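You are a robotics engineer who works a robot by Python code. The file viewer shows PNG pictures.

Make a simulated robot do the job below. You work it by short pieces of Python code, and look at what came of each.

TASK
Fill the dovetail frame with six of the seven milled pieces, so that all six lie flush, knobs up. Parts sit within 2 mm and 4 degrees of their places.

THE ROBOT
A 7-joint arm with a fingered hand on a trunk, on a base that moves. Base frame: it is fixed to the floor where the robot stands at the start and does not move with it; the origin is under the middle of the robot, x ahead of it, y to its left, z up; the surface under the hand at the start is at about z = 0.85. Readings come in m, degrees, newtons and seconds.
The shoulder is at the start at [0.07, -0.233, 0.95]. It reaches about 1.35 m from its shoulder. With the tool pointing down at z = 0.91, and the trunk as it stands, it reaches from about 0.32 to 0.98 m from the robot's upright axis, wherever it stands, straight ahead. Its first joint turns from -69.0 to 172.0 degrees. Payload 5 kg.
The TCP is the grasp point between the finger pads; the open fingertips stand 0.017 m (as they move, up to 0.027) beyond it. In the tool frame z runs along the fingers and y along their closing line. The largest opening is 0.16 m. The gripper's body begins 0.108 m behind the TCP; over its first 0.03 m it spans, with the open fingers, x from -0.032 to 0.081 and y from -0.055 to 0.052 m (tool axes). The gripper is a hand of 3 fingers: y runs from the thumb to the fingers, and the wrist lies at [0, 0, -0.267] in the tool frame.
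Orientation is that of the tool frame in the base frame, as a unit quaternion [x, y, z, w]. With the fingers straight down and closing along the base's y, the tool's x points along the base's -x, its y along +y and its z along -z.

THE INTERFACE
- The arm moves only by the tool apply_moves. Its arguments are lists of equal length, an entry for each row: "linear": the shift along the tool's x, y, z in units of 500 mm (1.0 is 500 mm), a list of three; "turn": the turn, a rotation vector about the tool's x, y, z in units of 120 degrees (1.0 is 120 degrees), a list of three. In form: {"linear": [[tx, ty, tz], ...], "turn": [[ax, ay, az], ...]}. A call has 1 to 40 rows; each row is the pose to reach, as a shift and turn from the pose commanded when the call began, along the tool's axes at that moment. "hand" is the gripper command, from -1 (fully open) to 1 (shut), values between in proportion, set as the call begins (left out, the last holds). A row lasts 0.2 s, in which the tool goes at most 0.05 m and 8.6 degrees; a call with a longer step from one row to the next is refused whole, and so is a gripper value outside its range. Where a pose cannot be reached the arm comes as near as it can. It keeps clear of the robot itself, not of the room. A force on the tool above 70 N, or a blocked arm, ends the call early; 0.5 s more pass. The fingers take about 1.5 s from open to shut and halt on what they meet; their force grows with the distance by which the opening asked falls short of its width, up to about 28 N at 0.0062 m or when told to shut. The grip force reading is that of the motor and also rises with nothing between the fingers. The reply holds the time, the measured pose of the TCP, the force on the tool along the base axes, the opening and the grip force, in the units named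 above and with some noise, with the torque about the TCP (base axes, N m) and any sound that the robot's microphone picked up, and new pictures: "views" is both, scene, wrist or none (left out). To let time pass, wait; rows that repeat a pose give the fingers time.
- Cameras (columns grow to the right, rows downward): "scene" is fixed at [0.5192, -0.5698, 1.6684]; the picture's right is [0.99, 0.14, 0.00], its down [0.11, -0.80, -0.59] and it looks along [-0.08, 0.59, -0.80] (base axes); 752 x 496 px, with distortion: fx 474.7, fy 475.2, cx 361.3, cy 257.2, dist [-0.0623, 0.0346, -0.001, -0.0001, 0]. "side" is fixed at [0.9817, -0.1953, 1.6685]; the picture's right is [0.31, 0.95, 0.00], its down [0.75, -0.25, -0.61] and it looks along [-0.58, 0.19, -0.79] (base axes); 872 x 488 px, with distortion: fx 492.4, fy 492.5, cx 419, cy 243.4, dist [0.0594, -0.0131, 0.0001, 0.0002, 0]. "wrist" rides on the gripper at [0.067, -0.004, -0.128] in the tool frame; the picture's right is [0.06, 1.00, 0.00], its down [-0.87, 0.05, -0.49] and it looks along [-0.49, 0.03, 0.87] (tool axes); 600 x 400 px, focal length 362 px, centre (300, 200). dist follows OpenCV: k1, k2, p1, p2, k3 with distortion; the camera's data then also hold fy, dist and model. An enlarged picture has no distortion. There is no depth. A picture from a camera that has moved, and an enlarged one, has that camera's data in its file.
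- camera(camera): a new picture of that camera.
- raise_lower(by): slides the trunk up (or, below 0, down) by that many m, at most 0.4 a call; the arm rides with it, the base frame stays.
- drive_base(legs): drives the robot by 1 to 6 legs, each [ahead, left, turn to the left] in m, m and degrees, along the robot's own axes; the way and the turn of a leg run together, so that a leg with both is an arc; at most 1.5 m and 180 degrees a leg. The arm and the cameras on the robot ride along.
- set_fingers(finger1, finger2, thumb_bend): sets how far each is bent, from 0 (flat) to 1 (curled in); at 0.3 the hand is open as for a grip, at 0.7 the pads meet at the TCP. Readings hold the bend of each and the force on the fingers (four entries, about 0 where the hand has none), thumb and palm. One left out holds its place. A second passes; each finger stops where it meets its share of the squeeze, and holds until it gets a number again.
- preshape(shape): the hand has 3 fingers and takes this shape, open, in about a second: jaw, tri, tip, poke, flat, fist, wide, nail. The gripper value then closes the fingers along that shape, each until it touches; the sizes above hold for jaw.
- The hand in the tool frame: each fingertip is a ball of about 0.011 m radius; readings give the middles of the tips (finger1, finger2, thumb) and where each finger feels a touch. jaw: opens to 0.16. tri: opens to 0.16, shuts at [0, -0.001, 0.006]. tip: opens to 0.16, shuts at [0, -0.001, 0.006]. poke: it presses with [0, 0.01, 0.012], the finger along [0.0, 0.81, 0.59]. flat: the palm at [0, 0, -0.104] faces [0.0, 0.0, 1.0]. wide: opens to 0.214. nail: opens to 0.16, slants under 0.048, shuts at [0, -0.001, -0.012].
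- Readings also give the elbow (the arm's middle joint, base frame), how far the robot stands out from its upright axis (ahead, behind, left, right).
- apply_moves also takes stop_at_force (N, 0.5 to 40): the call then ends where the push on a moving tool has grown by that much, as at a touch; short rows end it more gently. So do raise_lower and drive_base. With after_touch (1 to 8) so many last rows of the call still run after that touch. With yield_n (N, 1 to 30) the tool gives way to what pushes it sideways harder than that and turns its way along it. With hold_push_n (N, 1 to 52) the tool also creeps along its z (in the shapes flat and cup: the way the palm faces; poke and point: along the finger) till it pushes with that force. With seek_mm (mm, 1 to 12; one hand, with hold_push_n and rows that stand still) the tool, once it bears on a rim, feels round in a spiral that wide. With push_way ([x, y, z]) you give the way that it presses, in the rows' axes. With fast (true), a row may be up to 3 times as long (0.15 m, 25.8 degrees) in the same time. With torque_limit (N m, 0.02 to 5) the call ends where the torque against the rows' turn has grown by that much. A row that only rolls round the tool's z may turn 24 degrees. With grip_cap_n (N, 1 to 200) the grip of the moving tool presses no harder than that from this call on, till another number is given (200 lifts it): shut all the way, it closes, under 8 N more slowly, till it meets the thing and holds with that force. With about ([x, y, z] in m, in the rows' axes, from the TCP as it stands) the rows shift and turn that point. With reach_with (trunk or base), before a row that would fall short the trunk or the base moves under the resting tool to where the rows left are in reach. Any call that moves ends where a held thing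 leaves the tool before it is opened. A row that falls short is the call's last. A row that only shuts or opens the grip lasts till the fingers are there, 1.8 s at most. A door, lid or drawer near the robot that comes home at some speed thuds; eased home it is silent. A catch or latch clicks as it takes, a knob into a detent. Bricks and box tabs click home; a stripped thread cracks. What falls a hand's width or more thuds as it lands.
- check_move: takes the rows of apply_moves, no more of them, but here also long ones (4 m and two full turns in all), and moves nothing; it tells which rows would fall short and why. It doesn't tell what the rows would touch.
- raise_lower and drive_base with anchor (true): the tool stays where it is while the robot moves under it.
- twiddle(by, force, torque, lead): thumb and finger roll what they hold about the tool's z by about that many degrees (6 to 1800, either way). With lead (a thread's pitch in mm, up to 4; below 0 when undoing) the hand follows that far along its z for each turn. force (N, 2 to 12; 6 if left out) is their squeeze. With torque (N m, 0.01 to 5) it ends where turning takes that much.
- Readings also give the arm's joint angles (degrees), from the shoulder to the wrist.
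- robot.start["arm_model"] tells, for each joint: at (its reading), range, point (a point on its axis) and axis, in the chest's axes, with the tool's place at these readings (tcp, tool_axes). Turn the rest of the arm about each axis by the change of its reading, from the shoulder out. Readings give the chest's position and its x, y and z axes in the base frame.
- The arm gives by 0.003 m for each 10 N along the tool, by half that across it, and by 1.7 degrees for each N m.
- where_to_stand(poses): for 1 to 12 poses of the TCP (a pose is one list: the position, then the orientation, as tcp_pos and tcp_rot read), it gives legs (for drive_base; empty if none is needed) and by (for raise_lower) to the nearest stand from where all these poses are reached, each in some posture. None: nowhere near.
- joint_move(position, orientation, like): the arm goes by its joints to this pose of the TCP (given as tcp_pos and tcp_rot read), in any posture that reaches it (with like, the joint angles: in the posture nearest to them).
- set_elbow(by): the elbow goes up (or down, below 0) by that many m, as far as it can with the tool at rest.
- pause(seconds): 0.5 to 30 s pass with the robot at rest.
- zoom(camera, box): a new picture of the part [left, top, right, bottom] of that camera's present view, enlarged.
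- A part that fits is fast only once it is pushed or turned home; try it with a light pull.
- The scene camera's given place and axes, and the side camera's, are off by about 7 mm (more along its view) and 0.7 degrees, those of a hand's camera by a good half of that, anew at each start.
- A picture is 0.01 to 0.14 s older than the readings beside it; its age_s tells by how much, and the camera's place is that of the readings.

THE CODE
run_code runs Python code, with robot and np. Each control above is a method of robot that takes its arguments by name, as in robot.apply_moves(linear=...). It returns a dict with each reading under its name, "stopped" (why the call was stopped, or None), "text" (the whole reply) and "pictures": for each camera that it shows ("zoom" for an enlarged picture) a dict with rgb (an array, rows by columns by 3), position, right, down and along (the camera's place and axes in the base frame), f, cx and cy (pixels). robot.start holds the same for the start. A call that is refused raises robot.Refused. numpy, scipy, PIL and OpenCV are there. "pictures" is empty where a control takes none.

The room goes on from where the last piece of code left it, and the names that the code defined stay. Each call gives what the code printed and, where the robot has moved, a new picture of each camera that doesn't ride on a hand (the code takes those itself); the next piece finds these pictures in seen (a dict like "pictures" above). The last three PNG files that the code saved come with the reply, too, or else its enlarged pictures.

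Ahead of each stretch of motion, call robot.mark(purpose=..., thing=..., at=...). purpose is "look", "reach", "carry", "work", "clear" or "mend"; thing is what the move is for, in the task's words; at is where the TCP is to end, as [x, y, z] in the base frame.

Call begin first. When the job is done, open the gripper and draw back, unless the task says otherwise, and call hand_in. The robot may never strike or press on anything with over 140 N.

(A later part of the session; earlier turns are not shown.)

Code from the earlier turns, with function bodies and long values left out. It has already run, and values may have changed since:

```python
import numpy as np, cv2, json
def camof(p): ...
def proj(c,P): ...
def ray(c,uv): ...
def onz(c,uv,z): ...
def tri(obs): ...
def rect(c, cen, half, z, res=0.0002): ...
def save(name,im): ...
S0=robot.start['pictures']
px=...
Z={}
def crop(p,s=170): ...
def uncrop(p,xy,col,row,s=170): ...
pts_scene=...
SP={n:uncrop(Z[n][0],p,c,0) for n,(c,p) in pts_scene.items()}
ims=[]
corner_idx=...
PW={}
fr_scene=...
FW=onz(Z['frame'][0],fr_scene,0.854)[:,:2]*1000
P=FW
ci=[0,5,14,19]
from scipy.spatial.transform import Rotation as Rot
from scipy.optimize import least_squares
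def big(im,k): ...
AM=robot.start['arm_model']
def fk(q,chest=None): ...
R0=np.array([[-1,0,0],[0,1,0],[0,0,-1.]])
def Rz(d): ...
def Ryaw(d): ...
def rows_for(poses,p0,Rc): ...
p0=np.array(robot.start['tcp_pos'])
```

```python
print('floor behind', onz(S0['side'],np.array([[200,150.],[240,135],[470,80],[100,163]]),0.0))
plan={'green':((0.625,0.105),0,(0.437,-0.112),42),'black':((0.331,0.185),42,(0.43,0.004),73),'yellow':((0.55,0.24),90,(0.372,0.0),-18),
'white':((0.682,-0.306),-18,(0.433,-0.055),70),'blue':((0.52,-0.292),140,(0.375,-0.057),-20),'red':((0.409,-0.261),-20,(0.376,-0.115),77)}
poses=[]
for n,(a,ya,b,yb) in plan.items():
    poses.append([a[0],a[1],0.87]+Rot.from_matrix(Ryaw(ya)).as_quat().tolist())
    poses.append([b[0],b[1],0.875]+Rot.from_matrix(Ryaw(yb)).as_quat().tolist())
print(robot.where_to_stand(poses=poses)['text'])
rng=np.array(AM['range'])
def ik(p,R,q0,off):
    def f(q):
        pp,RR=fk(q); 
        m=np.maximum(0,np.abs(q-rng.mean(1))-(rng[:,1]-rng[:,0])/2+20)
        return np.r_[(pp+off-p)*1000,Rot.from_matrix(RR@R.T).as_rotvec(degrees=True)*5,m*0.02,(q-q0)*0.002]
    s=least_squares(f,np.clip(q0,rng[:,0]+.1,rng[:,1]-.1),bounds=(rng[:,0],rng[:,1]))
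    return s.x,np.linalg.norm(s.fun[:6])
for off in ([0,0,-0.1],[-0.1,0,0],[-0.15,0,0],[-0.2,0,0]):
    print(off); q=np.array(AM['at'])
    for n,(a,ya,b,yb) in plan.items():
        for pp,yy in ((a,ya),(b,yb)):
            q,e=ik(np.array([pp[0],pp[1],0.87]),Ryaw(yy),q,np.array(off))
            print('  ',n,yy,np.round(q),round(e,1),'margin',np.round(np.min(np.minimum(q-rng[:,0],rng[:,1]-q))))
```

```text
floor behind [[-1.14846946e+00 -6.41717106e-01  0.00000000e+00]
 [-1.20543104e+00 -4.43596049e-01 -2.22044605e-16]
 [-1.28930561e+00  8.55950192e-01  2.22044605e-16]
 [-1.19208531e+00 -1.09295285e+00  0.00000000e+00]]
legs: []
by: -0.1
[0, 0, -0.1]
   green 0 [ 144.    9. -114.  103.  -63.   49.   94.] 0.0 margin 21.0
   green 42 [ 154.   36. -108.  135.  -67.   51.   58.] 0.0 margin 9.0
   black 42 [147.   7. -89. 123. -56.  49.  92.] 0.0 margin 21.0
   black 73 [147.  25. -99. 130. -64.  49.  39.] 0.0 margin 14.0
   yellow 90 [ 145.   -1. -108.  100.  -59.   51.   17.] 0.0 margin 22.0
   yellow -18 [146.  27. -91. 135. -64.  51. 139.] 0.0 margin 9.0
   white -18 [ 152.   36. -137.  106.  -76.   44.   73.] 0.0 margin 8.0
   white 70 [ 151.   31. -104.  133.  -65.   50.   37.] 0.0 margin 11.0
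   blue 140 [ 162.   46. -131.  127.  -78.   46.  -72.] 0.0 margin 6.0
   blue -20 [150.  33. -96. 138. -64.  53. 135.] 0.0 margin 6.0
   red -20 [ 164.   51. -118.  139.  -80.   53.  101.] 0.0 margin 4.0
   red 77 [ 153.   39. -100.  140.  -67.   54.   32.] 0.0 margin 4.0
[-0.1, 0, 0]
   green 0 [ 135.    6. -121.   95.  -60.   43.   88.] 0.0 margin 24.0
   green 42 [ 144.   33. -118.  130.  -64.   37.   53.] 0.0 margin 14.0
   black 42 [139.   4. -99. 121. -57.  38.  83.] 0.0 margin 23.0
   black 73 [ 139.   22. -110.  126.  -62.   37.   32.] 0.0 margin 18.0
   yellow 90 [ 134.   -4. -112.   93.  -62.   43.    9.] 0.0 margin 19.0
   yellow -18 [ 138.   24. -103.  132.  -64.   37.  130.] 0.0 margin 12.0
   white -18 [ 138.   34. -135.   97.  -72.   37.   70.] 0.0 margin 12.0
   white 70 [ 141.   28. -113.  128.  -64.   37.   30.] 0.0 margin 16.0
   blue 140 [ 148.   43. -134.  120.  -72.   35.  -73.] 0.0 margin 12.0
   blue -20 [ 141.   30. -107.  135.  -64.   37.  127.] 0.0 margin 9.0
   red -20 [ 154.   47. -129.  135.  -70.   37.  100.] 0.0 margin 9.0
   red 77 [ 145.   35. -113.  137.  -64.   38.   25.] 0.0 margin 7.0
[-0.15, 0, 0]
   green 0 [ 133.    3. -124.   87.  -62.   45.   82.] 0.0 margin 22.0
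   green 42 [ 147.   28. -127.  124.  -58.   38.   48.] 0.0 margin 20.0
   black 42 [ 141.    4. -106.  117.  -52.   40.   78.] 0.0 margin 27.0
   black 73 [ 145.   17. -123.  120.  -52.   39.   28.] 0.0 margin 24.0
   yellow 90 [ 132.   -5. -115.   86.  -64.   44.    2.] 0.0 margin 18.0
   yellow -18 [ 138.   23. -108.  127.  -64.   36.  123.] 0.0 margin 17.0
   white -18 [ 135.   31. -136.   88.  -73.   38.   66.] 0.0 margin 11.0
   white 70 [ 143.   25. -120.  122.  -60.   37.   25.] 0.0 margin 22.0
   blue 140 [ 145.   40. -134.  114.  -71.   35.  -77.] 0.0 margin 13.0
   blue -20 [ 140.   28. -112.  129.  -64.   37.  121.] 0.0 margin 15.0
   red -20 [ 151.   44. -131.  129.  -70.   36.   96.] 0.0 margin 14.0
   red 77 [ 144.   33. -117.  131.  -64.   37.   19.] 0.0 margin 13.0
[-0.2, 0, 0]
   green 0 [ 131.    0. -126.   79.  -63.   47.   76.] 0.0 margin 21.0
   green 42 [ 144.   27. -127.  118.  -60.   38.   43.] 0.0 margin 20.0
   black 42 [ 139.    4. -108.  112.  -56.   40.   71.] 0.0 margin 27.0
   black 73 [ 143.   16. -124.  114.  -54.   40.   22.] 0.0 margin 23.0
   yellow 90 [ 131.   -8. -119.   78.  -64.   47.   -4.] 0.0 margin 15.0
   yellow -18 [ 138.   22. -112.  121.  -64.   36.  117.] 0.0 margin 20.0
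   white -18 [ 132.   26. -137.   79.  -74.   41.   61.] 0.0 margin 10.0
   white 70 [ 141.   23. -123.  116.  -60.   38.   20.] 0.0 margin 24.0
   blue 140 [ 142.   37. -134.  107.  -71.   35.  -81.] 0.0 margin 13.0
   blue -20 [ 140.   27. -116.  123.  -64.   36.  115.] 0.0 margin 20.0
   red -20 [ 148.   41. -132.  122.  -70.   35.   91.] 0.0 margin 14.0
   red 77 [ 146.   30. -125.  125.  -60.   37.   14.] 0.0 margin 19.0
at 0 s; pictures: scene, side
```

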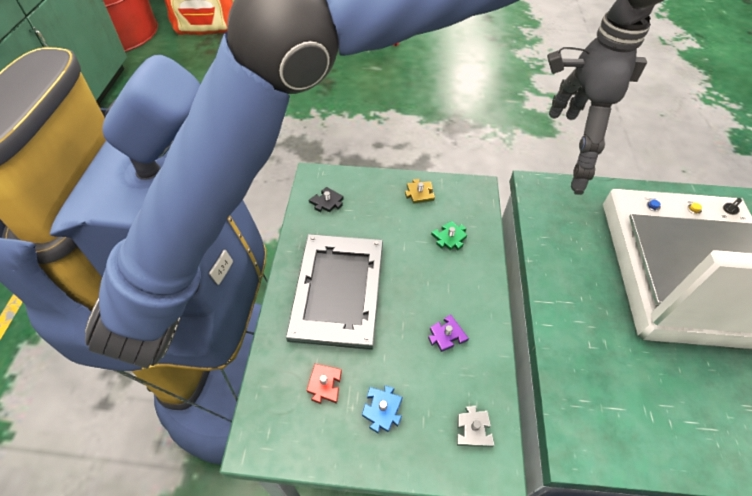

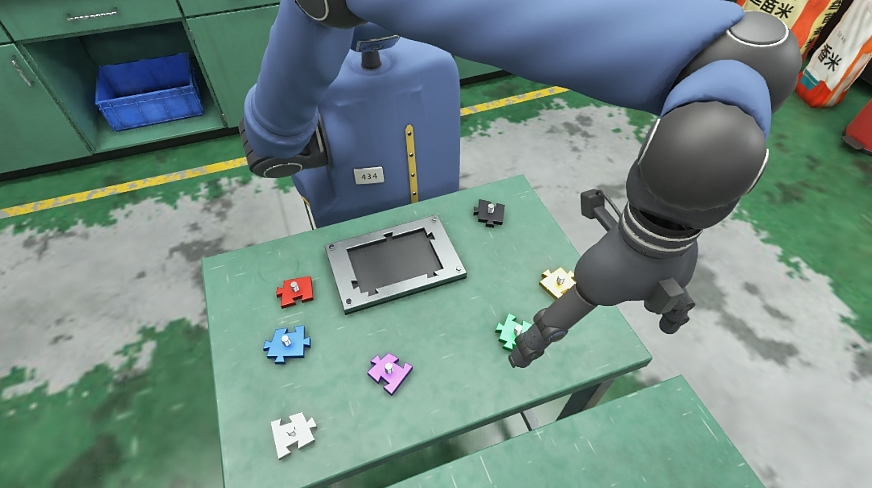

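```python
def zm(cam,box): return robot.zoom(camera=cam,box=[int(b) for b in box])['pictures']['zoom']
FT=[zm('scene',[274,226,399,308]),zm('scene',[274,275,399,357]),zm('side',[322,205,467,286]),zm('side',[324,240,469,321])]
HZ=[zm('scene',[520,120,645,202]),zm('side',[460,300,605,381])]
robot.mark(purpose='reach',thing='green piece',at=[0.623,0.08,1.157])
r=robot.drive_base(legs=[[-0.16,0,0]])
print(r['text'])
r=robot.preshape(shape='tri')
print(r['text'])
w=robot.camera(camera='wrist'); print(w['text'])
save('w.png',big(w['pictures']['wrist']['rgb'],2))
```

```text
clock: 2.6
tcp_pos: [0.6282, 0.0711, 1.1592]
tcp_rot: [0.005, 1.0, 0.001, 0.0]
wrist_force: [-0.8, 0.0, 1.1]
ft_torque: [0.0, -0.03, 0.01]
gripper_width: 0.1599
gripper_force: 0.0
shape: jaw
bend: [0.3, 0.3, 0.3]
finger forces: [0.1, 0.1, 0.0, 0.1, 0.0, 0.0]
fingertips: [[0.0147, 0.09, 0.0058], [-0.015, 0.0902, 0.0063], [-0.0002, -0.0917, 0.0043]]
joint angles: [152.6, -10.6, -146.0, 64.1, -69.2, 82.4, 55.8]
elbow: [0.192, -0.1094, 1.422]
trunk travel left (down, up): [-0.34, 0.6]
robot x, y, heading: [-0.1571, 0.002, -0.8]
stands out: [0.839, 0.28, 0.28, 0.315]
chest position: [-0.1517, -0.0009, 0.9508]
chest axes: [[1.0, -0.009, -0.0033], [0.009, 1.0, 0.001], [0.0033, -0.001, 1.0]]
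clock: 3.5
tcp_pos: [0.6285, 0.0712, 1.1575]
tcp_rot: [0.005, 1.0, 0.001, -0.001]
wrist_force: [-0.1, 0.7, -0.5]
ft_torque: [-0.01, 0.02, -0.03]
gripper_width: 0.1599
gripper_force: 0.1
shape: tri
bend: [0.3, 0.3, 0.3]
finger forces: [0.0, 0.1, 0.0, 0.0, 0.0, 0.0]
fingertips: [[0.0147, 0.09, 0.0058], [-0.015, 0.0902, 0.0063], [-0.0002, -0.0917, 0.0043]]
joint angles: [152.6, -10.6, -146.1, 64.1, -69.1, 82.5, 55.7]
elbow: [0.1943, -0.111, 1.4237]
trunk travel left (down, up): [-0.34, 0.6]
robot x, y, heading: [-0.1566, 0.002, -0.8]
stands out: [0.84, 0.28, 0.28, 0.315]
chest position: [-0.1516, -0.0008, 0.9497]
chest axes: [[1.0, -0.0089, -0.004], [0.0089, 1.0, 0.0009], [0.004, -0.0009, 1.0]]
taken
at 4 s; pictures: scene, side, w.png
```

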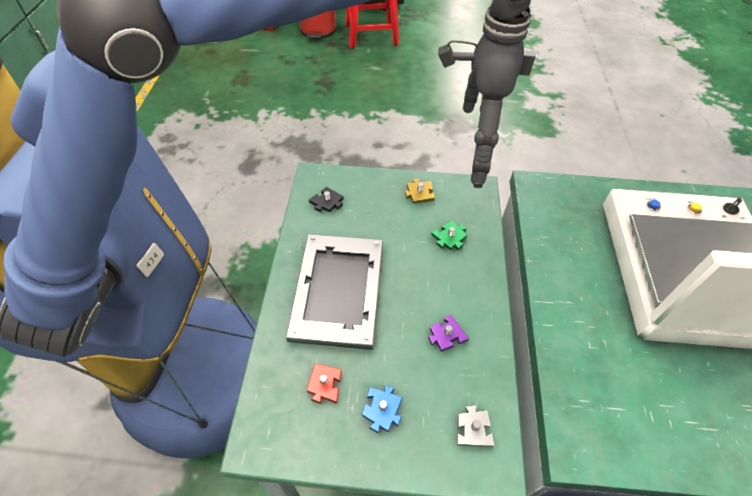

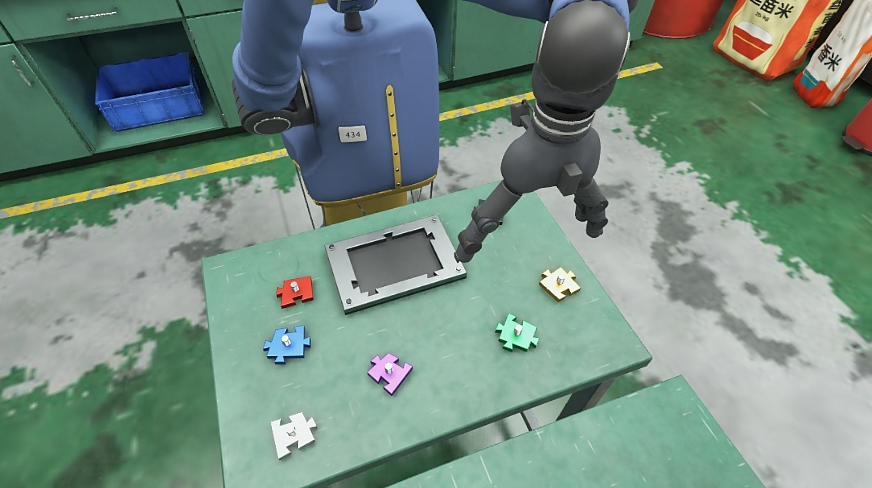

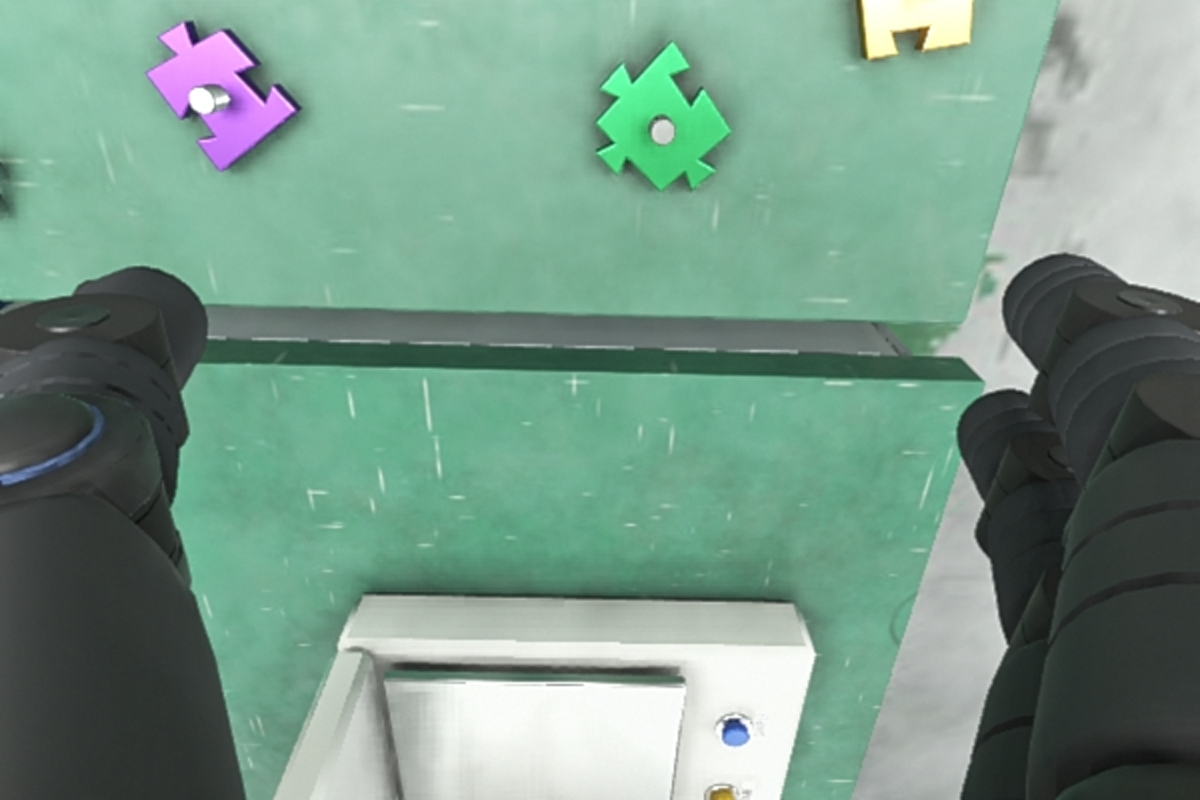

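```python
for n in ('yellow','green'):
    b=px[n][1]
    Z[n]=(Z[n][0],zm('side',[b[0]-72,b[1]-40,b[0]+73,b[1]+41]))
for i in range(5):
    w=robot.zoom(camera='wrist',box=[280,15,395,100]); p=w['pictures']['zoom']
    print(w.keys() if i==0 else '',{k:v for k,v in p.items() if k!='rgb'},p['rgb'].shape)
W1=[p,zm('wrist',[55,5,175,90])]
HZ2=[zm('scene',[420,115,545,197]),zm('side',[400,210,545,291]),zm('side',[520,180,665,261])]
save('a.png',np.hstack([W1[0]['rgb'],W1[1]['rgb']]))
save('b.png',np.hstack([crop(Z['yellow'][1],200),crop(Z['green'][1],200)]))
save('c.png',np.hstack([HZ2[0]['rgb'][:480],HZ2[1]['rgb'][:480]]))
```

```text
dict_keys(['stopped', 'text', '4.71 times; it has an f, cx and cy of its own', 'pictures']) {'position': array([0.5617, 0.0685, 1.2852]), 'right': array([-0.055 ,  0.9985,  0.0016]), 'down': array([0.8704, 0.0471, 0.49  ]), 'along': array([ 0.4891,  0.0284, -0.8718]), 'f': 1702.2, 'cx': 123.5, 'cy': 870.6, 'age_s': 0.036} (400, 600, 3)
 {'position': array([0.5617, 0.0685, 1.2852]), 'right': array([-0.055 ,  0.9985,  0.0016]), 'down': array([0.8704, 0.0471, 0.49  ]), 'along': array([ 0.4891,  0.0284, -0.8718]), 'f': 1702.2, 'cx': 123.5, 'cy': 870.6, 'age_s': 0.036} (400, 600, 3)
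 {'position': array([0.5617, 0.0685, 1.2852]), 'right': array([-0.055 ,  0.9985,  0.0016]), 'down': array([0.8704, 0.0471, 0.49  ]), 'along': array([ 0.4891,  0.0284, -0.8718]), 'f': 1702.2, 'cx': 123.5, 'cy': 870.6, 'age_s': 0.036} (400, 600, 3)
 {'position': array([0.5617, 0.0685, 1.2852]), 'right': array([-0.055 ,  0.9985,  0.0016]), 'down': array([0.8704, 0.0471, 0.49  ]), 'along': array([ 0.4891,  0.0284, -0.8718]), 'f': 1702.2, 'cx': 123.5, 'cy': 870.6, 'age_s': 0.036} (400, 600, 3)
 {'position': array([0.5617, 0.0685, 1.2852]), 'right': array([-0.055 ,  0.9985,  0.0016]), 'down': array([0.8704, 0.0471, 0.49  ]), 'along': array([ 0.4891,  0.0284, -0.8718]), 'f': 1702.2, 'cx': 123.5, 'cy': 870.6, 'age_s': 0.036} (400, 600, 3)
at 4 s; pictures: a.png, b.png, c.png
```

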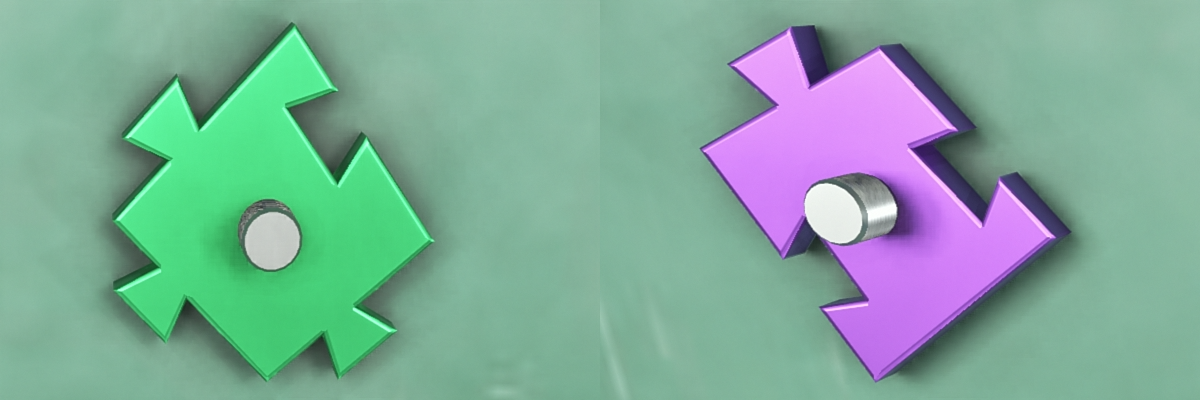

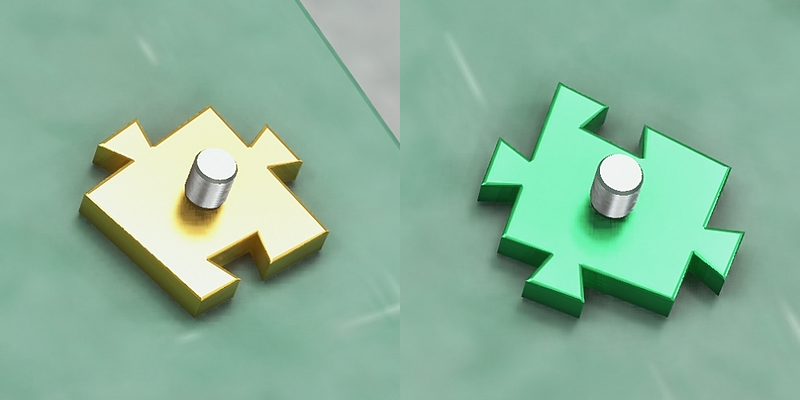

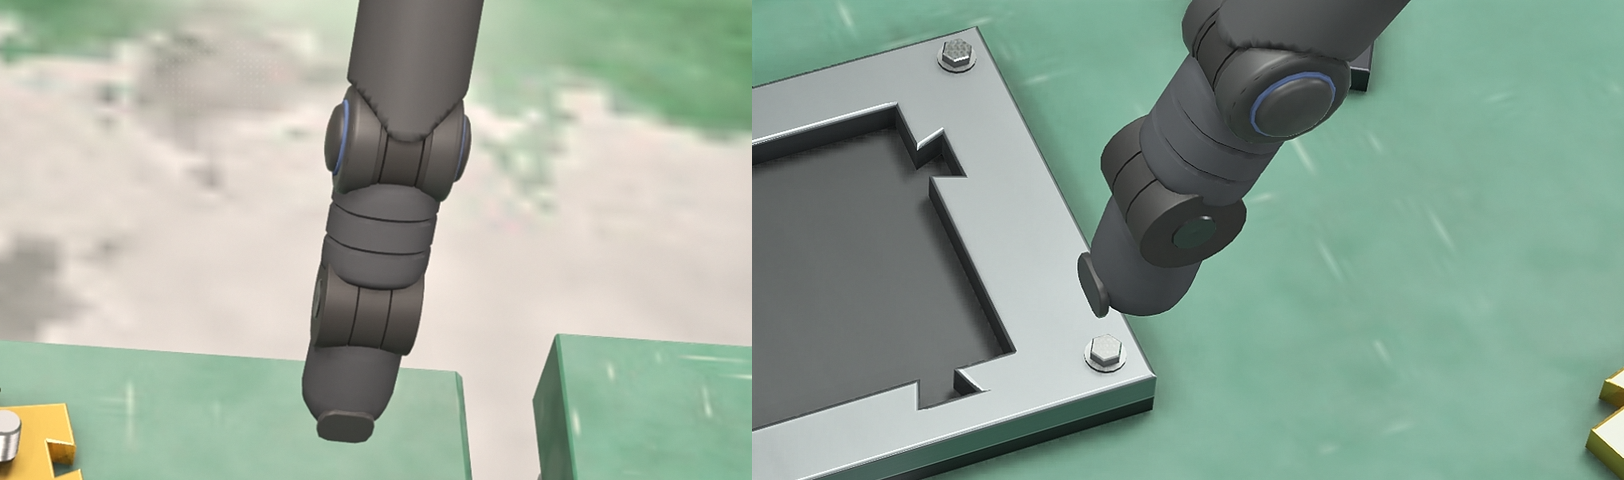

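```python
src=r'''
import numpy as np, cv2
from scipy.spatial.transform import Rotation as Rot
from scipy.ndimage import map_coordinates, gaussian_filter1d
from matplotlib.path import Path as _P
'''
from scipy.ndimage import map_coordinates, gaussian_filter1d
import time
def rv(v):  # degrees
    return cv2.Rodrigues(np.radians(np.asarray(v,float)))[0]
def camR(c):
    R=np.stack([c['right'],c['down'],c['along']],1); U,_,Vt=np.linalg.svd(R); return U@Vt
# nominal wrist mount
_w=S0['wrist']; _Rt=Rot.from_quat(robot.start['tcp_rot']).as_matrix()
RM=_Rt.T@camR(_w); PM=_Rt.T@(_w['position']-np.array(robot.start['tcp_pos']))*1000
_Rt2=Rot.from_quat(r['tcp_rot']).as_matrix()
print(RM,PM,_Rt2.T@camR(W1[0]),_Rt2.T@(W1[0]['position']-np.array(r['tcp_pos']))*1000)
# all in mm
X={}; PRI={}
def addp(k,v,sig=None):
    X[k]=np.array(v,float)
    if sig is not None: PRI[k]=(np.array(v,float),np.array(sig,float)*np.ones(len(X[k])))
addp('c_scene',np.zeros(6),[7,7,10,.7,.7,.7]); addp('c_side',np.zeros(6),[7,7,10,.7,.7,.7]); addp('c_wrist',np.zeros(6),[3,3,4,.4,.4,.4])
addp('ztop',[850],[30]); addp('geo',[10,0.6],[2,0.3]); addp('knob',[19,6.1],[5,2]); addp('fgeo',[10,0.6],[2,0.3])
def getcam(v,X):
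    c=v['cam']; R=v['R']; p=c['position']*1000
    if v['kind']=='wrist':
        e=X[v['stop']]   # pose noise of this stop, about the TCP, base axes
        tcp=p-R@RM.T@PM; E=rv(e[3:]); p=tcp+e[:3]+E@(p-tcp); R=E@R
    d=X['c_'+v['kind']]
    return R@rv(d[3:]), p+R@d[:3]
def pj(v,Rp,P):
    R,p=Rp; q=(P-p)@R; c=v['cam']
    return np.stack([c['cx']+c['f']*q[...,0]/q[...,2]-0.5, c['cy']+c['f']*q[...,1]/q[...,2]-0.5],-1)
def unpj(v,Rp,uv,z):
    R,p=Rp;c=v['cam']; uv=np.asarray(uv,float)+0.5
    d=np.stack([(uv[...,0]-c['cx'])/c['f'],(uv[...,1]-c['cy'])/c['f'],np.ones(uv.shape[:-1])],-1)@R.T
    return p+d*((z-p[2])/d[...,2])[...,None]
def objpose(key,X):
    a=X[key]
    if len(a)==3: return rv([0,0,a[2]]),np.array([a[0],a[1],X['ztop'][0]])
    if len(a)==4: return rv([0,0,a[2]]),np.array([a[0],a[1],a[3]])
    return rv([a[4],a[5],0])@rv([0,0,a[2]]),np.array([a[0],a[1],a[3]])
def shape(n,X):
    V=X['V_'+n].reshape(-1,2); E=np.roll(V,-1,0)-V; L=np.linalg.norm(E,axis=1); U=E/L[:,None]
    N=np.stack([-U[:,1],U[:,0]],1)*(-1 if n=='frame' else 1)   # clockwise polygons
    t,c=X['fgeo'] if n in('frame','outer') else X['geo']
    return V,E,L,U,N,t,c
def linepts(n,X,idx,s,typ):
    V,E,L,U,N,t,c=shape(n,X)
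    P=V[idx]+E[idx]*s[:,None]-N[idx]*(c*(typ==0))[:,None]
    z=np.where(typ==0,0,np.where(typ==1,-c,-t))
    return np.c_[P,z],np.c_[U[idx],np.zeros(len(idx))]
def inpoly(V,P):
    x,y=P[:,0:1],P[:,1:2]; A=V[None];B=np.roll(V,-1,0)[None]
    cond=(A[...,1]>y)!=(B[...,1]>y)
    with np.errstate(all='ignore'): xi=A[...,0]+(y-A[...,1])*(B[...,0]-A[...,0])/(B[...,1]-A[...,1])
    return (np.sum(cond&(x<xi),1)%2)==1
def knob_occl(P,C,h,rk=8.2):
    # P object-frame points, C camera in object frame; knob at origin
    occ=np.zeros(len(P),bool)
    for z in np.linspace(0,h+1,8):
        Q=P+(C-P)*((z-P[:,2])/(C[2]-P[:,2]))[:,None]; occ|=np.linalg.norm(Q[:,:2],axis=1)<rk
    return occ
def measure(v,n,key,X,rng_mm=1.5,step=4.0,bottom=True,extra=None):
    Rp=getcam(v,X); Ro,po=objpose(key,X); V,E,L,U,N,t,c=shape(n,X); C=Ro.T@(Rp[1]-po)
    img=v['img']; H,Wd=img.shape[:2]; out=[]
    W=lambda P:pj(v,Rp,P@Ro.T+po)
    for i in range(len(V)):
        m=1.6; k=max(1,int(round((L[i]-2*m)/step))); 
        for j in range(k):
            s=(m+(L[i]-2*m)*(j+np.linspace(0.05,0.95,10))/k)/L[i]; sm=s.mean()
            idx=np.full(10,i); Pb,_=linepts(n,X,idx,s,np.full(10,1)); 
            P3,_=linepts(n,X,np.full(3,i),np.full(3,sm),np.arange(3))
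            d=C-P3[1]; d/=np.linalg.norm(d); dn=d[:2]@N[i]
            if n not in('frame','outer') and knob_occl(Pb,C,X['knob'][0]).any(): continue
            ub=W(Pb); u3=W(P3); tg=ub[-1]-ub[0]; sc=np.linalg.norm(tg)/np.linalg.norm(Pb[-1]-Pb[0]); tg/=np.linalg.norm(tg); nr=np.array([-tg[1],tg[0]])
            if (W(P3[1:2]+np.r_[N[i],0])[0]-u3[1])@nr<0: nr=-nr
            sc=v['cam']['f']/((P3[1]@Ro.T+po-Rp[1])@Rp[0][:,2])
            oa=(u3[0]-u3[1])@nr; oc=(u3[2]-u3[1])@nr
            R_=rng_mm*sc
            if extra is not None and extra(v,Rp,Pb@Ro.T+po): continue
            def prof(base,lo,hi):
                o=np.arange(lo,hi,0.25); pts=base[None]+o[:,None,None]*nr
                if pts[...,0].min()<1 or pts[...,1].min()<1 or pts[...,0].max()>Wd-2 or pts[...,1].max()>H-2: return None,None
                if v.get('mask') is not None and v['mask'][pts[...,1].astype(int),pts[...,0].astype(int)].any(): return None,None
                pr=cv2.remap(img,pts[...,0].astype(np.float32),pts[...,1].astype(np.float32),cv2.INTER_LINEAR).mean(1)
                return o,np.linalg.norm(gaussian_filter1d(pr,2.0,axis=0,order=1),axis=1)*4
            o,g=prof(ub,min(oa,0)-R_-2,max(oa,0)+R_+2)
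            if o is None: continue
            ds=np.arange(-R_,R_,0.1); G=lambda x:np.interp(x,o,g)
            if oa<-2.2: typ=1; score=np.sqrt(G(ds))+0.7*np.sqrt(G(ds+oa)); base=0
            elif oa<0: typ=1; score=np.sqrt(G(ds+oa*0.25)); base=0
            else: typ=0; score=np.sqrt(G(ds+oa)); base=oa
            b=np.argmax(score*(1-0.15*(ds/R_)**2))
            if 0<b<len(ds)-1 and score[b]>2:
                wgt=1.0 if (oa<-2.2 or oa>=0) else 0.5
                out.append((i,sm,typ,*(u3[1]+nr*(base+ds[b])),wgt,sc))
            if bottom and oc>4:
                Pc,_=linepts(n,X,idx,s,np.full(10,2)); Pc2=Pc+np.r_[N[i],0]*1.0
                occ=False
                for z in np.linspace(-t+1,0,5):
                    Q=Pc2+(C-Pc2)*((z-Pc2[:,2])/(C[2]-Pc2[:,2]))[:,None]; ins=inpoly(V,Q[:,:2]); occ|=(~ins if n=='frame' else ins).any()
                if n not in('frame','outer'): occ|=knob_occl(Pc,C,X['knob'][0]).any()
                if extra is not None: occ|=extra(v,Rp,Pc@Ro.T+po)
                if occ: continue
                R2=min(R_,oc*0.6); o,g=prof(W(Pc),-R2,R2)
                if o is None: continue
                b=np.argmax(g)
                if 0<b<len(o)-1 and g[b]>3: out.append((i,sm,2,*(u3[2]+nr*o[b]),0.4,sc))
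    return np.array(out).reshape(-1,7)
def measure_knob(v,key,X,rng_mm=1.0):
    Rp=getcam(v,X); Ro,po=objpose(key,X); h,rk=X['knob']; out=[]; img=v['img'];H,Wd=img.shape[:2]
    for a in np.arange(0,360,20):
        aa=np.radians(a+np.linspace(-6,6,5)); rr=np.arange(rk-rng_mm,rk+rng_mm,0.03)
        P=np.stack([rr[:,None]*np.cos(aa),rr[:,None]*np.sin(aa),np.full((len(rr),5),h)],-1)
        pts=pj(v,Rp,P@Ro.T+po)
        if pts.min()<1 or pts[...,0].max()>Wd-2 or pts[...,1].max()>H-2: continue
        if v.get('mask') is not None and v['mask'][pts[...,1].astype(int),pts[...,0].astype(int)].any(): continue
        pr=cv2.remap(img,pts[...,0].astype(np.float32),pts[...,1].astype(np.float32),cv2.INTER_LINEAR).mean(1)
        g=np.linalg.norm(gaussian_filter1d(pr,4.0,axis=0,order=1),axis=1); g=g*np.linspace(1.2,0.8,len(g)); b=np.argmax(g)
        if 0<b<len(rr)-1: out.append((np.radians(a),0,3,*pts[b,2],0.7,v['cam']['f']/((po-Rp[1])@Rp[0][:,2])))
    return np.array(out).reshape(-1,7)
def resid(ob,X):
    v,n,key,M=ob['v'],ob['n'],ob['key'],ob['M']
    Rp=getcam(v,X); Ro,po=objpose(key,X)
    if ob.get('knob'):
        h,rk=X['knob']; a=M[:,0]; P=np.c_[rk*np.cos(a),rk*np.sin(a),np.full(len(a),h)]; T=np.c_[-np.sin(a),np.cos(a),0*a]
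    else: P,T=linepts(n,X,M[:,0].astype(int),M[:,1],M[:,2].astype(int))
    u=pj(v,Rp,P@Ro.T+po); tg=pj(v,Rp,(P+T*0.1)@Ro.T+po)-u; tg/=np.linalg.norm(tg,axis=1)[:,None]
    e=(M[:,3]-u[:,0])*-tg[:,1]+(M[:,4]-u[:,1])*tg[:,0]
    return e*M[:,5]/np.sqrt(0.35**2+(0.04*M[:,6])**2)
def deps(ob):
    v=ob['v']; d=['c_'+v['kind'],ob['key']]
    if v['kind']=='wrist': d.append(v['stop'])
    if len(X[ob['key']])==3: d.append('ztop')
    d+=['knob'] if ob.get('knob') else ['V_'+ob['n'],'fgeo' if ob['n'] in('frame','outer') else 'geo']
    return d
def solve(obs,free,iters=6,extra=(),verbose=True,cs=2.0):
    obs=[o for o in obs if len(o['M'])]
    off={};n=0
    for k in free: off[k]=n;n+=len(X[k])
    for it in range(iters):
        A=np.zeros((n,n));b=np.zeros(n); allr=[]
        for ob in list(obs)+list(extra):
            fn=ob.get('fn') or (lambda X,ob=ob:resid(ob,X)); dp=[k for k in (ob['deps'] if 'fn' in ob else deps(ob)) if k in off]
            if not dp: continue
            r0=fn(X); cols=[];J=[]
            for k in dp:
                for j in range(len(X[k])):
                    X[k][j]+=1e-3; J.append((fn(X)-r0)/1e-3); X[k][j]-=1e-3; cols.append(off[k]+j)
            J=np.array(J).T
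            if 'fn' in ob: w=np.ones(len(r0))
            else: w=1/(1+(r0/(cs*max(1,2**(iters-it-4))))**2); allr.append(r0); w=w*ob.get('w',1)
            A[np.ix_(cols,cols)]+=J.T@(J*w[:,None]); b[cols]+=J.T@(w*r0)
        for k in free:
            sl=slice(off[k],off[k]+len(X[k]))
            if k in PRI:
                m,s=PRI[k]; A[sl,sl]+=np.diag(1/s**2); b[sl]+=(X[k]-m)/s**2
        A+=np.eye(n)*1e-4
        dx=-np.linalg.solve(A,b)
        for k in free: X[k]+=dx[off[k]:off[k]+len(X[k])]
    rr=np.concatenate(allr); Cv=np.sqrt(np.diag(np.linalg.inv(A)))
    if verbose: print('n',len(rr),'median |r| %.2f'%np.median(np.abs(rr)),'inl %.2f'%np.mean(np.abs(rr)<3))
    return {k:Cv[off[k]:off[k]+len(X[k])] for k in free}
def mkview(kind,c,stop=None):
    if stop and stop not in X: addp(stop,np.zeros(6),[.3,.3,.3,.08,.08,.08])
    return dict(kind=kind,cam=c,R=camR(c),img=c['rgb'].astype(np.float32),stop=stop)
def overlay(v,items,obs=(),k=2,lines=(1,)):
    im=big(v['cam']['rgb'],k).copy(); Rp=getcam(v,X)
    T=lambda u:tuple(np.round(((np.clip(u,-5000,5000)+0.5)*k-0.5)*16).astype(int).tolist())
    for n,key in items:
        Ro,po=objpose(key,X); V=X['V_'+n].reshape(-1,2); idx=np.arange(len(V))
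        for typ in lines:
            A=pj(v,Rp,linepts(n,X,idx,0*idx+0.,0*idx+typ)[0]@Ro.T+po); B=pj(v,Rp,linepts(n,X,idx,0*idx+1.,0*idx+typ)[0]@Ro.T+po)
            for a,b in zip(A,B): cv2.line(im,T(a),T(b),(255,0,0) if n!='red' else (0,255,255),1,cv2.LINE_AA,4)
        if n not in('frame','outer'):
            a=np.radians(np.arange(0,360,10)); h,rk=X['knob']
            for u in pj(v,Rp,np.c_[rk*np.cos(a),rk*np.sin(a),0*a+h]@Ro.T+po): cv2.circle(im,T(u),12,(255,0,255),-1,cv2.LINE_AA,4)
    for ob in obs:
        if ob['v'] is v and len(ob['M']):
            for m,e in zip(ob['M'],resid(ob,X)): cv2.circle(im,T(m[3:5]),28,(255,255,0) if abs(e)<3 else (0,0,255),-1,cv2.LINE_AA,4)
    return im
VS={n:(mkview('scene',Z[n][0]),mkview('side',Z[n][1])) for n in px}
VF=[mkview('scene',FT[0]),mkview('scene',FT[1]),mkview('side',FT[2]),mkview('side',FT[3])]
VW=[mkview('wrist',W1[0],'s1'),mkview('wrist',W1[1],'s1')]
# coarse camera alignment from hand-picked points
pairs=[]
for n,(pa,pb,c) in {'black':((171,104),(256,471),0),'purple':((1309,207),(1204,645),3),'red':((120,63),(263,424),0),'blue':((427,46),(604,403),1),'white':((952,280),(760,645),2)}.items():
    pairs.append([(VS[n][0],uncrop(Z[n][0],pa,c,0)),(VS[n][1],uncrop(Z[n][1],pb,c,1))])
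pairs[1].append((VW[1],np.array([277,378.])))
pairs.append([(VS['green'][0],SP['green'][0]),(VS['green'][1],uncrop(Z['green'][1],(730,167),1,0,200)),(VW[0],np.array([433,240.]))])
pairs.append([(VS['green'][0],SP['green'][15]*0+uncrop(Z['green'][0],(731,163),2,0)),(VS['green'][1],uncrop(Z['green'][1],(559,83),1,0,200)),(VW[0],np.array([293,22.]))])
pairs.append([(VS['yellow'][0],SP['yellow'][0]),(VS['yellow'][1],uncrop(Z['yellow'][1],(210,106),0,0,200))])
def fpair(X):
    o=[]
    for pr in pairs:
        P=np.array([unpj(v,getcam(v,X),uv,X['ztop'][0]-0.3) for v,uv in pr]); o.append((P-P.mean(0))[:,:2].ravel()/0.5)
    return np.concatenate(o)
def solve0(free,ex):
    keys=free; x0=np.concatenate([X[k] for k in keys])
    def f(x):
        i=0
        for k in keys: X[k]=x[i:i+len(X[k])].copy(); i+=len(X[k])
        return np.concatenate([ex(X)]+[(X[k]-PRI[k][0])/PRI[k][1] for k in keys if k in PRI])
    s=least_squares(f,x0); f(s.x); return s
s=solve0(['c_scene','c_side','c_wrist','ztop'],fpair)
np.set_printoptions(precision=2,suppress=True,linewidth=160)
print(fpair(X)*0.5); print({k:X[k] for k in ['c_scene','c_side','c_wrist','ztop']})
```

```text
[[ 6.35988687e-02 -8.67170952e-01 -4.93932915e-01]
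 [ 9.97975324e-01  5.55908448e-02  3.09016373e-02]
 [ 6.61145764e-04 -4.94898170e-01  8.68950726e-01]] [  66.71106836   -3.8        -127.63417786] [[ 6.49718515e-02 -8.68966500e-01 -4.90587282e-01]
 [ 9.97886984e-01  5.68118960e-02  3.15273777e-02]
 [ 4.74958614e-04 -4.91599055e-01  8.70821534e-01]] [  67.02620269   -3.11385903 -127.57198766]
[ 0.04  0.17 -0.04 -0.17 -0.15  0.2   0.21 -0.16 -0.06 -0.04  0.08 -0.19 -0.08  0.19 -0.11  0.13  0.11 -0.13  0.27  0.05 -0.27 -0.05  0.17  0.36 -0.22 -0.24
  0.05 -0.12 -0.6  -0.92  0.62  0.76 -0.01  0.16  0.31  0.19 -0.31 -0.19]
{'c_scene': array([-2.18, -2.25, -1.07, -0.17,  0.22,  0.4 ]), 'c_side': array([-2.25, -0.11,  2.3 ,  0.48, -0.  , -0.08]), 'c_wrist': array([ 0.09,  0.48,  1.05, -0.09,  0.17, -0.23]), 'ztop': array([861.17])}
at 4 s; pictures: none, as the robot has not moved
```

```python
knob_px={'black':(173,144,0),'yellow':(509,146,1),'green':(858,141,2),'purple':(1189,145,3),'red':(171,148,0),'blue':(506,147,1),'white':(848,147,2)}
for n in px:
    v=VS[n][0]; Rp=getcam(v,X)
    P=unpj(v,Rp,SP[n],X['ztop'][0]-0.3)[:,:2]
    k=unpj(v,Rp,uncrop(Z[n][0],knob_px[n][:2],knob_px[n][2],0),X['ztop'][0]+19)[:2]
    addp('V_'+n,(P-k).ravel(),1.5); addp('p_'+n,[k[0],k[1],0],[30,30,0.01])
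    print(n,k,P[corner_idx[n]].mean(0)-k)
v=mkview('scene',Z['frame'][0]); v2=mkview('side',Z['frame'][1])
zf=867.0
P=unpj(v,getcam(v,X),fr_scene,zf-0.3)[:,:2]; k=P[[0,5,14,19]].mean(0)
addp('V_frame',(P-k).ravel(),1.5); addp('p_frame',[k[0],k[1],0,zf],[0.01,0.01,0.01,10])
P=unpj(v,getcam(v,X),np.array([(265,36),(548,57),(511,457),(181,428)],float),zf-0.3)[:,:2]
addp('V_outer',(P-k).ravel(),1.5)
print(P, unpj(v2,getcam(v2,X),np.array([(597,59),(717,293),(219,445),(140,183)],float),zf-0.3)[:,:2])
OBS=[]
def addobs(v,n,key,knob=True,**kw):
    new=[dict(v=v,n=n,key=key,M=np.zeros((0,7)),kw=kw)]
    if knob and n not in('frame','outer'): new.append(dict(v=v,n=n,key=key,knob=True,M=np.zeros((0,7))))
    OBS.extend(new); return new
def remeasure(obs,rng):
    for o in obs:
        o['M']=measure_knob(o['v'],o['key'],X,min(rng,1.2)) if o.get('knob') else measure(o['v'],o['n'],o['key'],X,rng,**o['kw'])
for n in px:
    for v in VS[n]: addobs(v,n,'p_'+n)
addobs(VW[0],'green','p_green'); addobs(VW[1],'purple','p_purple')
for v in VF: addobs(v,'frame','p_frame',step=6); addobs(v,'outer','p_frame',step=12,bottom=False)
FREE=['c_scene','c_side','c_wrist','s1','ztop','geo','knob','fgeo','p_frame','V_frame','V_outer']+['V_'+n for n in px]+['p_'+n for n in px]
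t0=time.time()
for rg in (2.0,1.2,0.8):
    remeasure(OBS,rg); sd=solve(OBS,FREE); print(time.time()-t0)
for k in ['c_scene','c_side','c_wrist','s1','ztop','geo','knob','fgeo','p_frame']+['p_'+n for n in px]: print(k,X[k],sd[k])
def ovc(v,n,key,k=2,s=150):
    im=overlay(v,[(n,key)],OBS,k); u=((pj(v,getcam(v,X),objpose(key,X)[1])+0.5)*k).astype(int)
    im=np.pad(im,((s*k,s*k),(s*k,s*k),(0,0))); return im[u[1]:u[1]+2*s*k,u[0]:u[0]+2*s*k]
save('a.png',np.vstack([np.hstack([ovc(VS[n][i],n,'p_'+n) for n in ['black','yellow','green']]) for i in (0,1)]))
save('b.png',np.vstack([np.hstack([ovc(VS[n][i],n,'p_'+n) for n in ['red','blue','white']]) for i in (0,1)]))
save('c.png',np.vstack([overlay(VF[0],[('frame','p_frame'),('outer','p_frame')],OBS)[:,:1500],overlay(VF[3],[('frame','p_frame'),('outer','p_frame')],OBS)[:,:1500]]))
```

```text
black [337.6  176.95] [-1.34  4.49]
yellow [549.53 233.2 ] [4.46 0.14]
green [625.08 107.87] [-1.51  2.04]
purple [ 623.44 -134.25] [0.95 1.37]
red [ 408.51 -260.42] [0.89 2.05]
blue [ 516.63 -292.73] [-3.32  0.58]
white [ 674.49 -306.9 ] [-0.07 -2.24]
[[ 315.9    62.89]
 [ 477.98   68.77]
 [ 486.16 -180.04]
 [ 323.75 -185.78]] [[ 314.35   62.63]
 [ 476.24   67.63]
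 [ 484.81 -181.83]
 [ 322.04 -186.15]]
n 2239 median |r| 0.58 inl 0.95
7.7898736000061035
n 2248 median |r| 0.52 inl 0.97
13.243187665939331
n 2235 median |r| 0.49 inl 0.99
18.72720766067505
c_scene [ 0.14 -5.33 -2.13 -0.35  0.1   0.45] [1.22 1.89 2.77 0.02 0.08 0.1 ]
c_side [ 1.33 -0.86  1.    0.4  -0.12 -0.13] [1.35 1.97 2.77 0.02 0.08 0.1 ]
c_wrist [ 1.82 -2.19 -0.37 -0.53  0.22 -0.14] [0.86 1.65 2.66 0.13 0.12 0.13]
s1 [-0.02  0.02 -0.01  0.   -0.02  0.01] [0.3  0.3  0.3  0.08 0.08 0.08]
ztop [859.55] [3.18]
geo [11.7   0.56] [0.3 0.3]
knob [18.22  6.19] [0.3  0.02]
fgeo [12.37  0.55] [0.31 0.3 ]
p_frame [400.71 -58.37  -0.   867.35] [0.01 0.01 0.01 3.17]
p_black [336.7  179.31   0.  ] [0.6  0.63 0.01]
p_yellow [549.87 235.85  -0.  ] [0.75 0.78 0.01]
p_green [626.  109.5  -0. ] [0.67 0.65 0.01]
p_purple [ 624.54 -133.01    0.  ] [0.58 0.56 0.01]
p_red [ 408.14 -260.09   -0.  ] [0.51 0.54 0.01]
p_blue [ 517.39 -292.57   -0.  ] [0.62 0.65 0.01]
p_white [ 676.16 -306.88    0.  ] [0.85 0.84 0.01]
at 4 s; pictures: a.png, b.png, c.png
```

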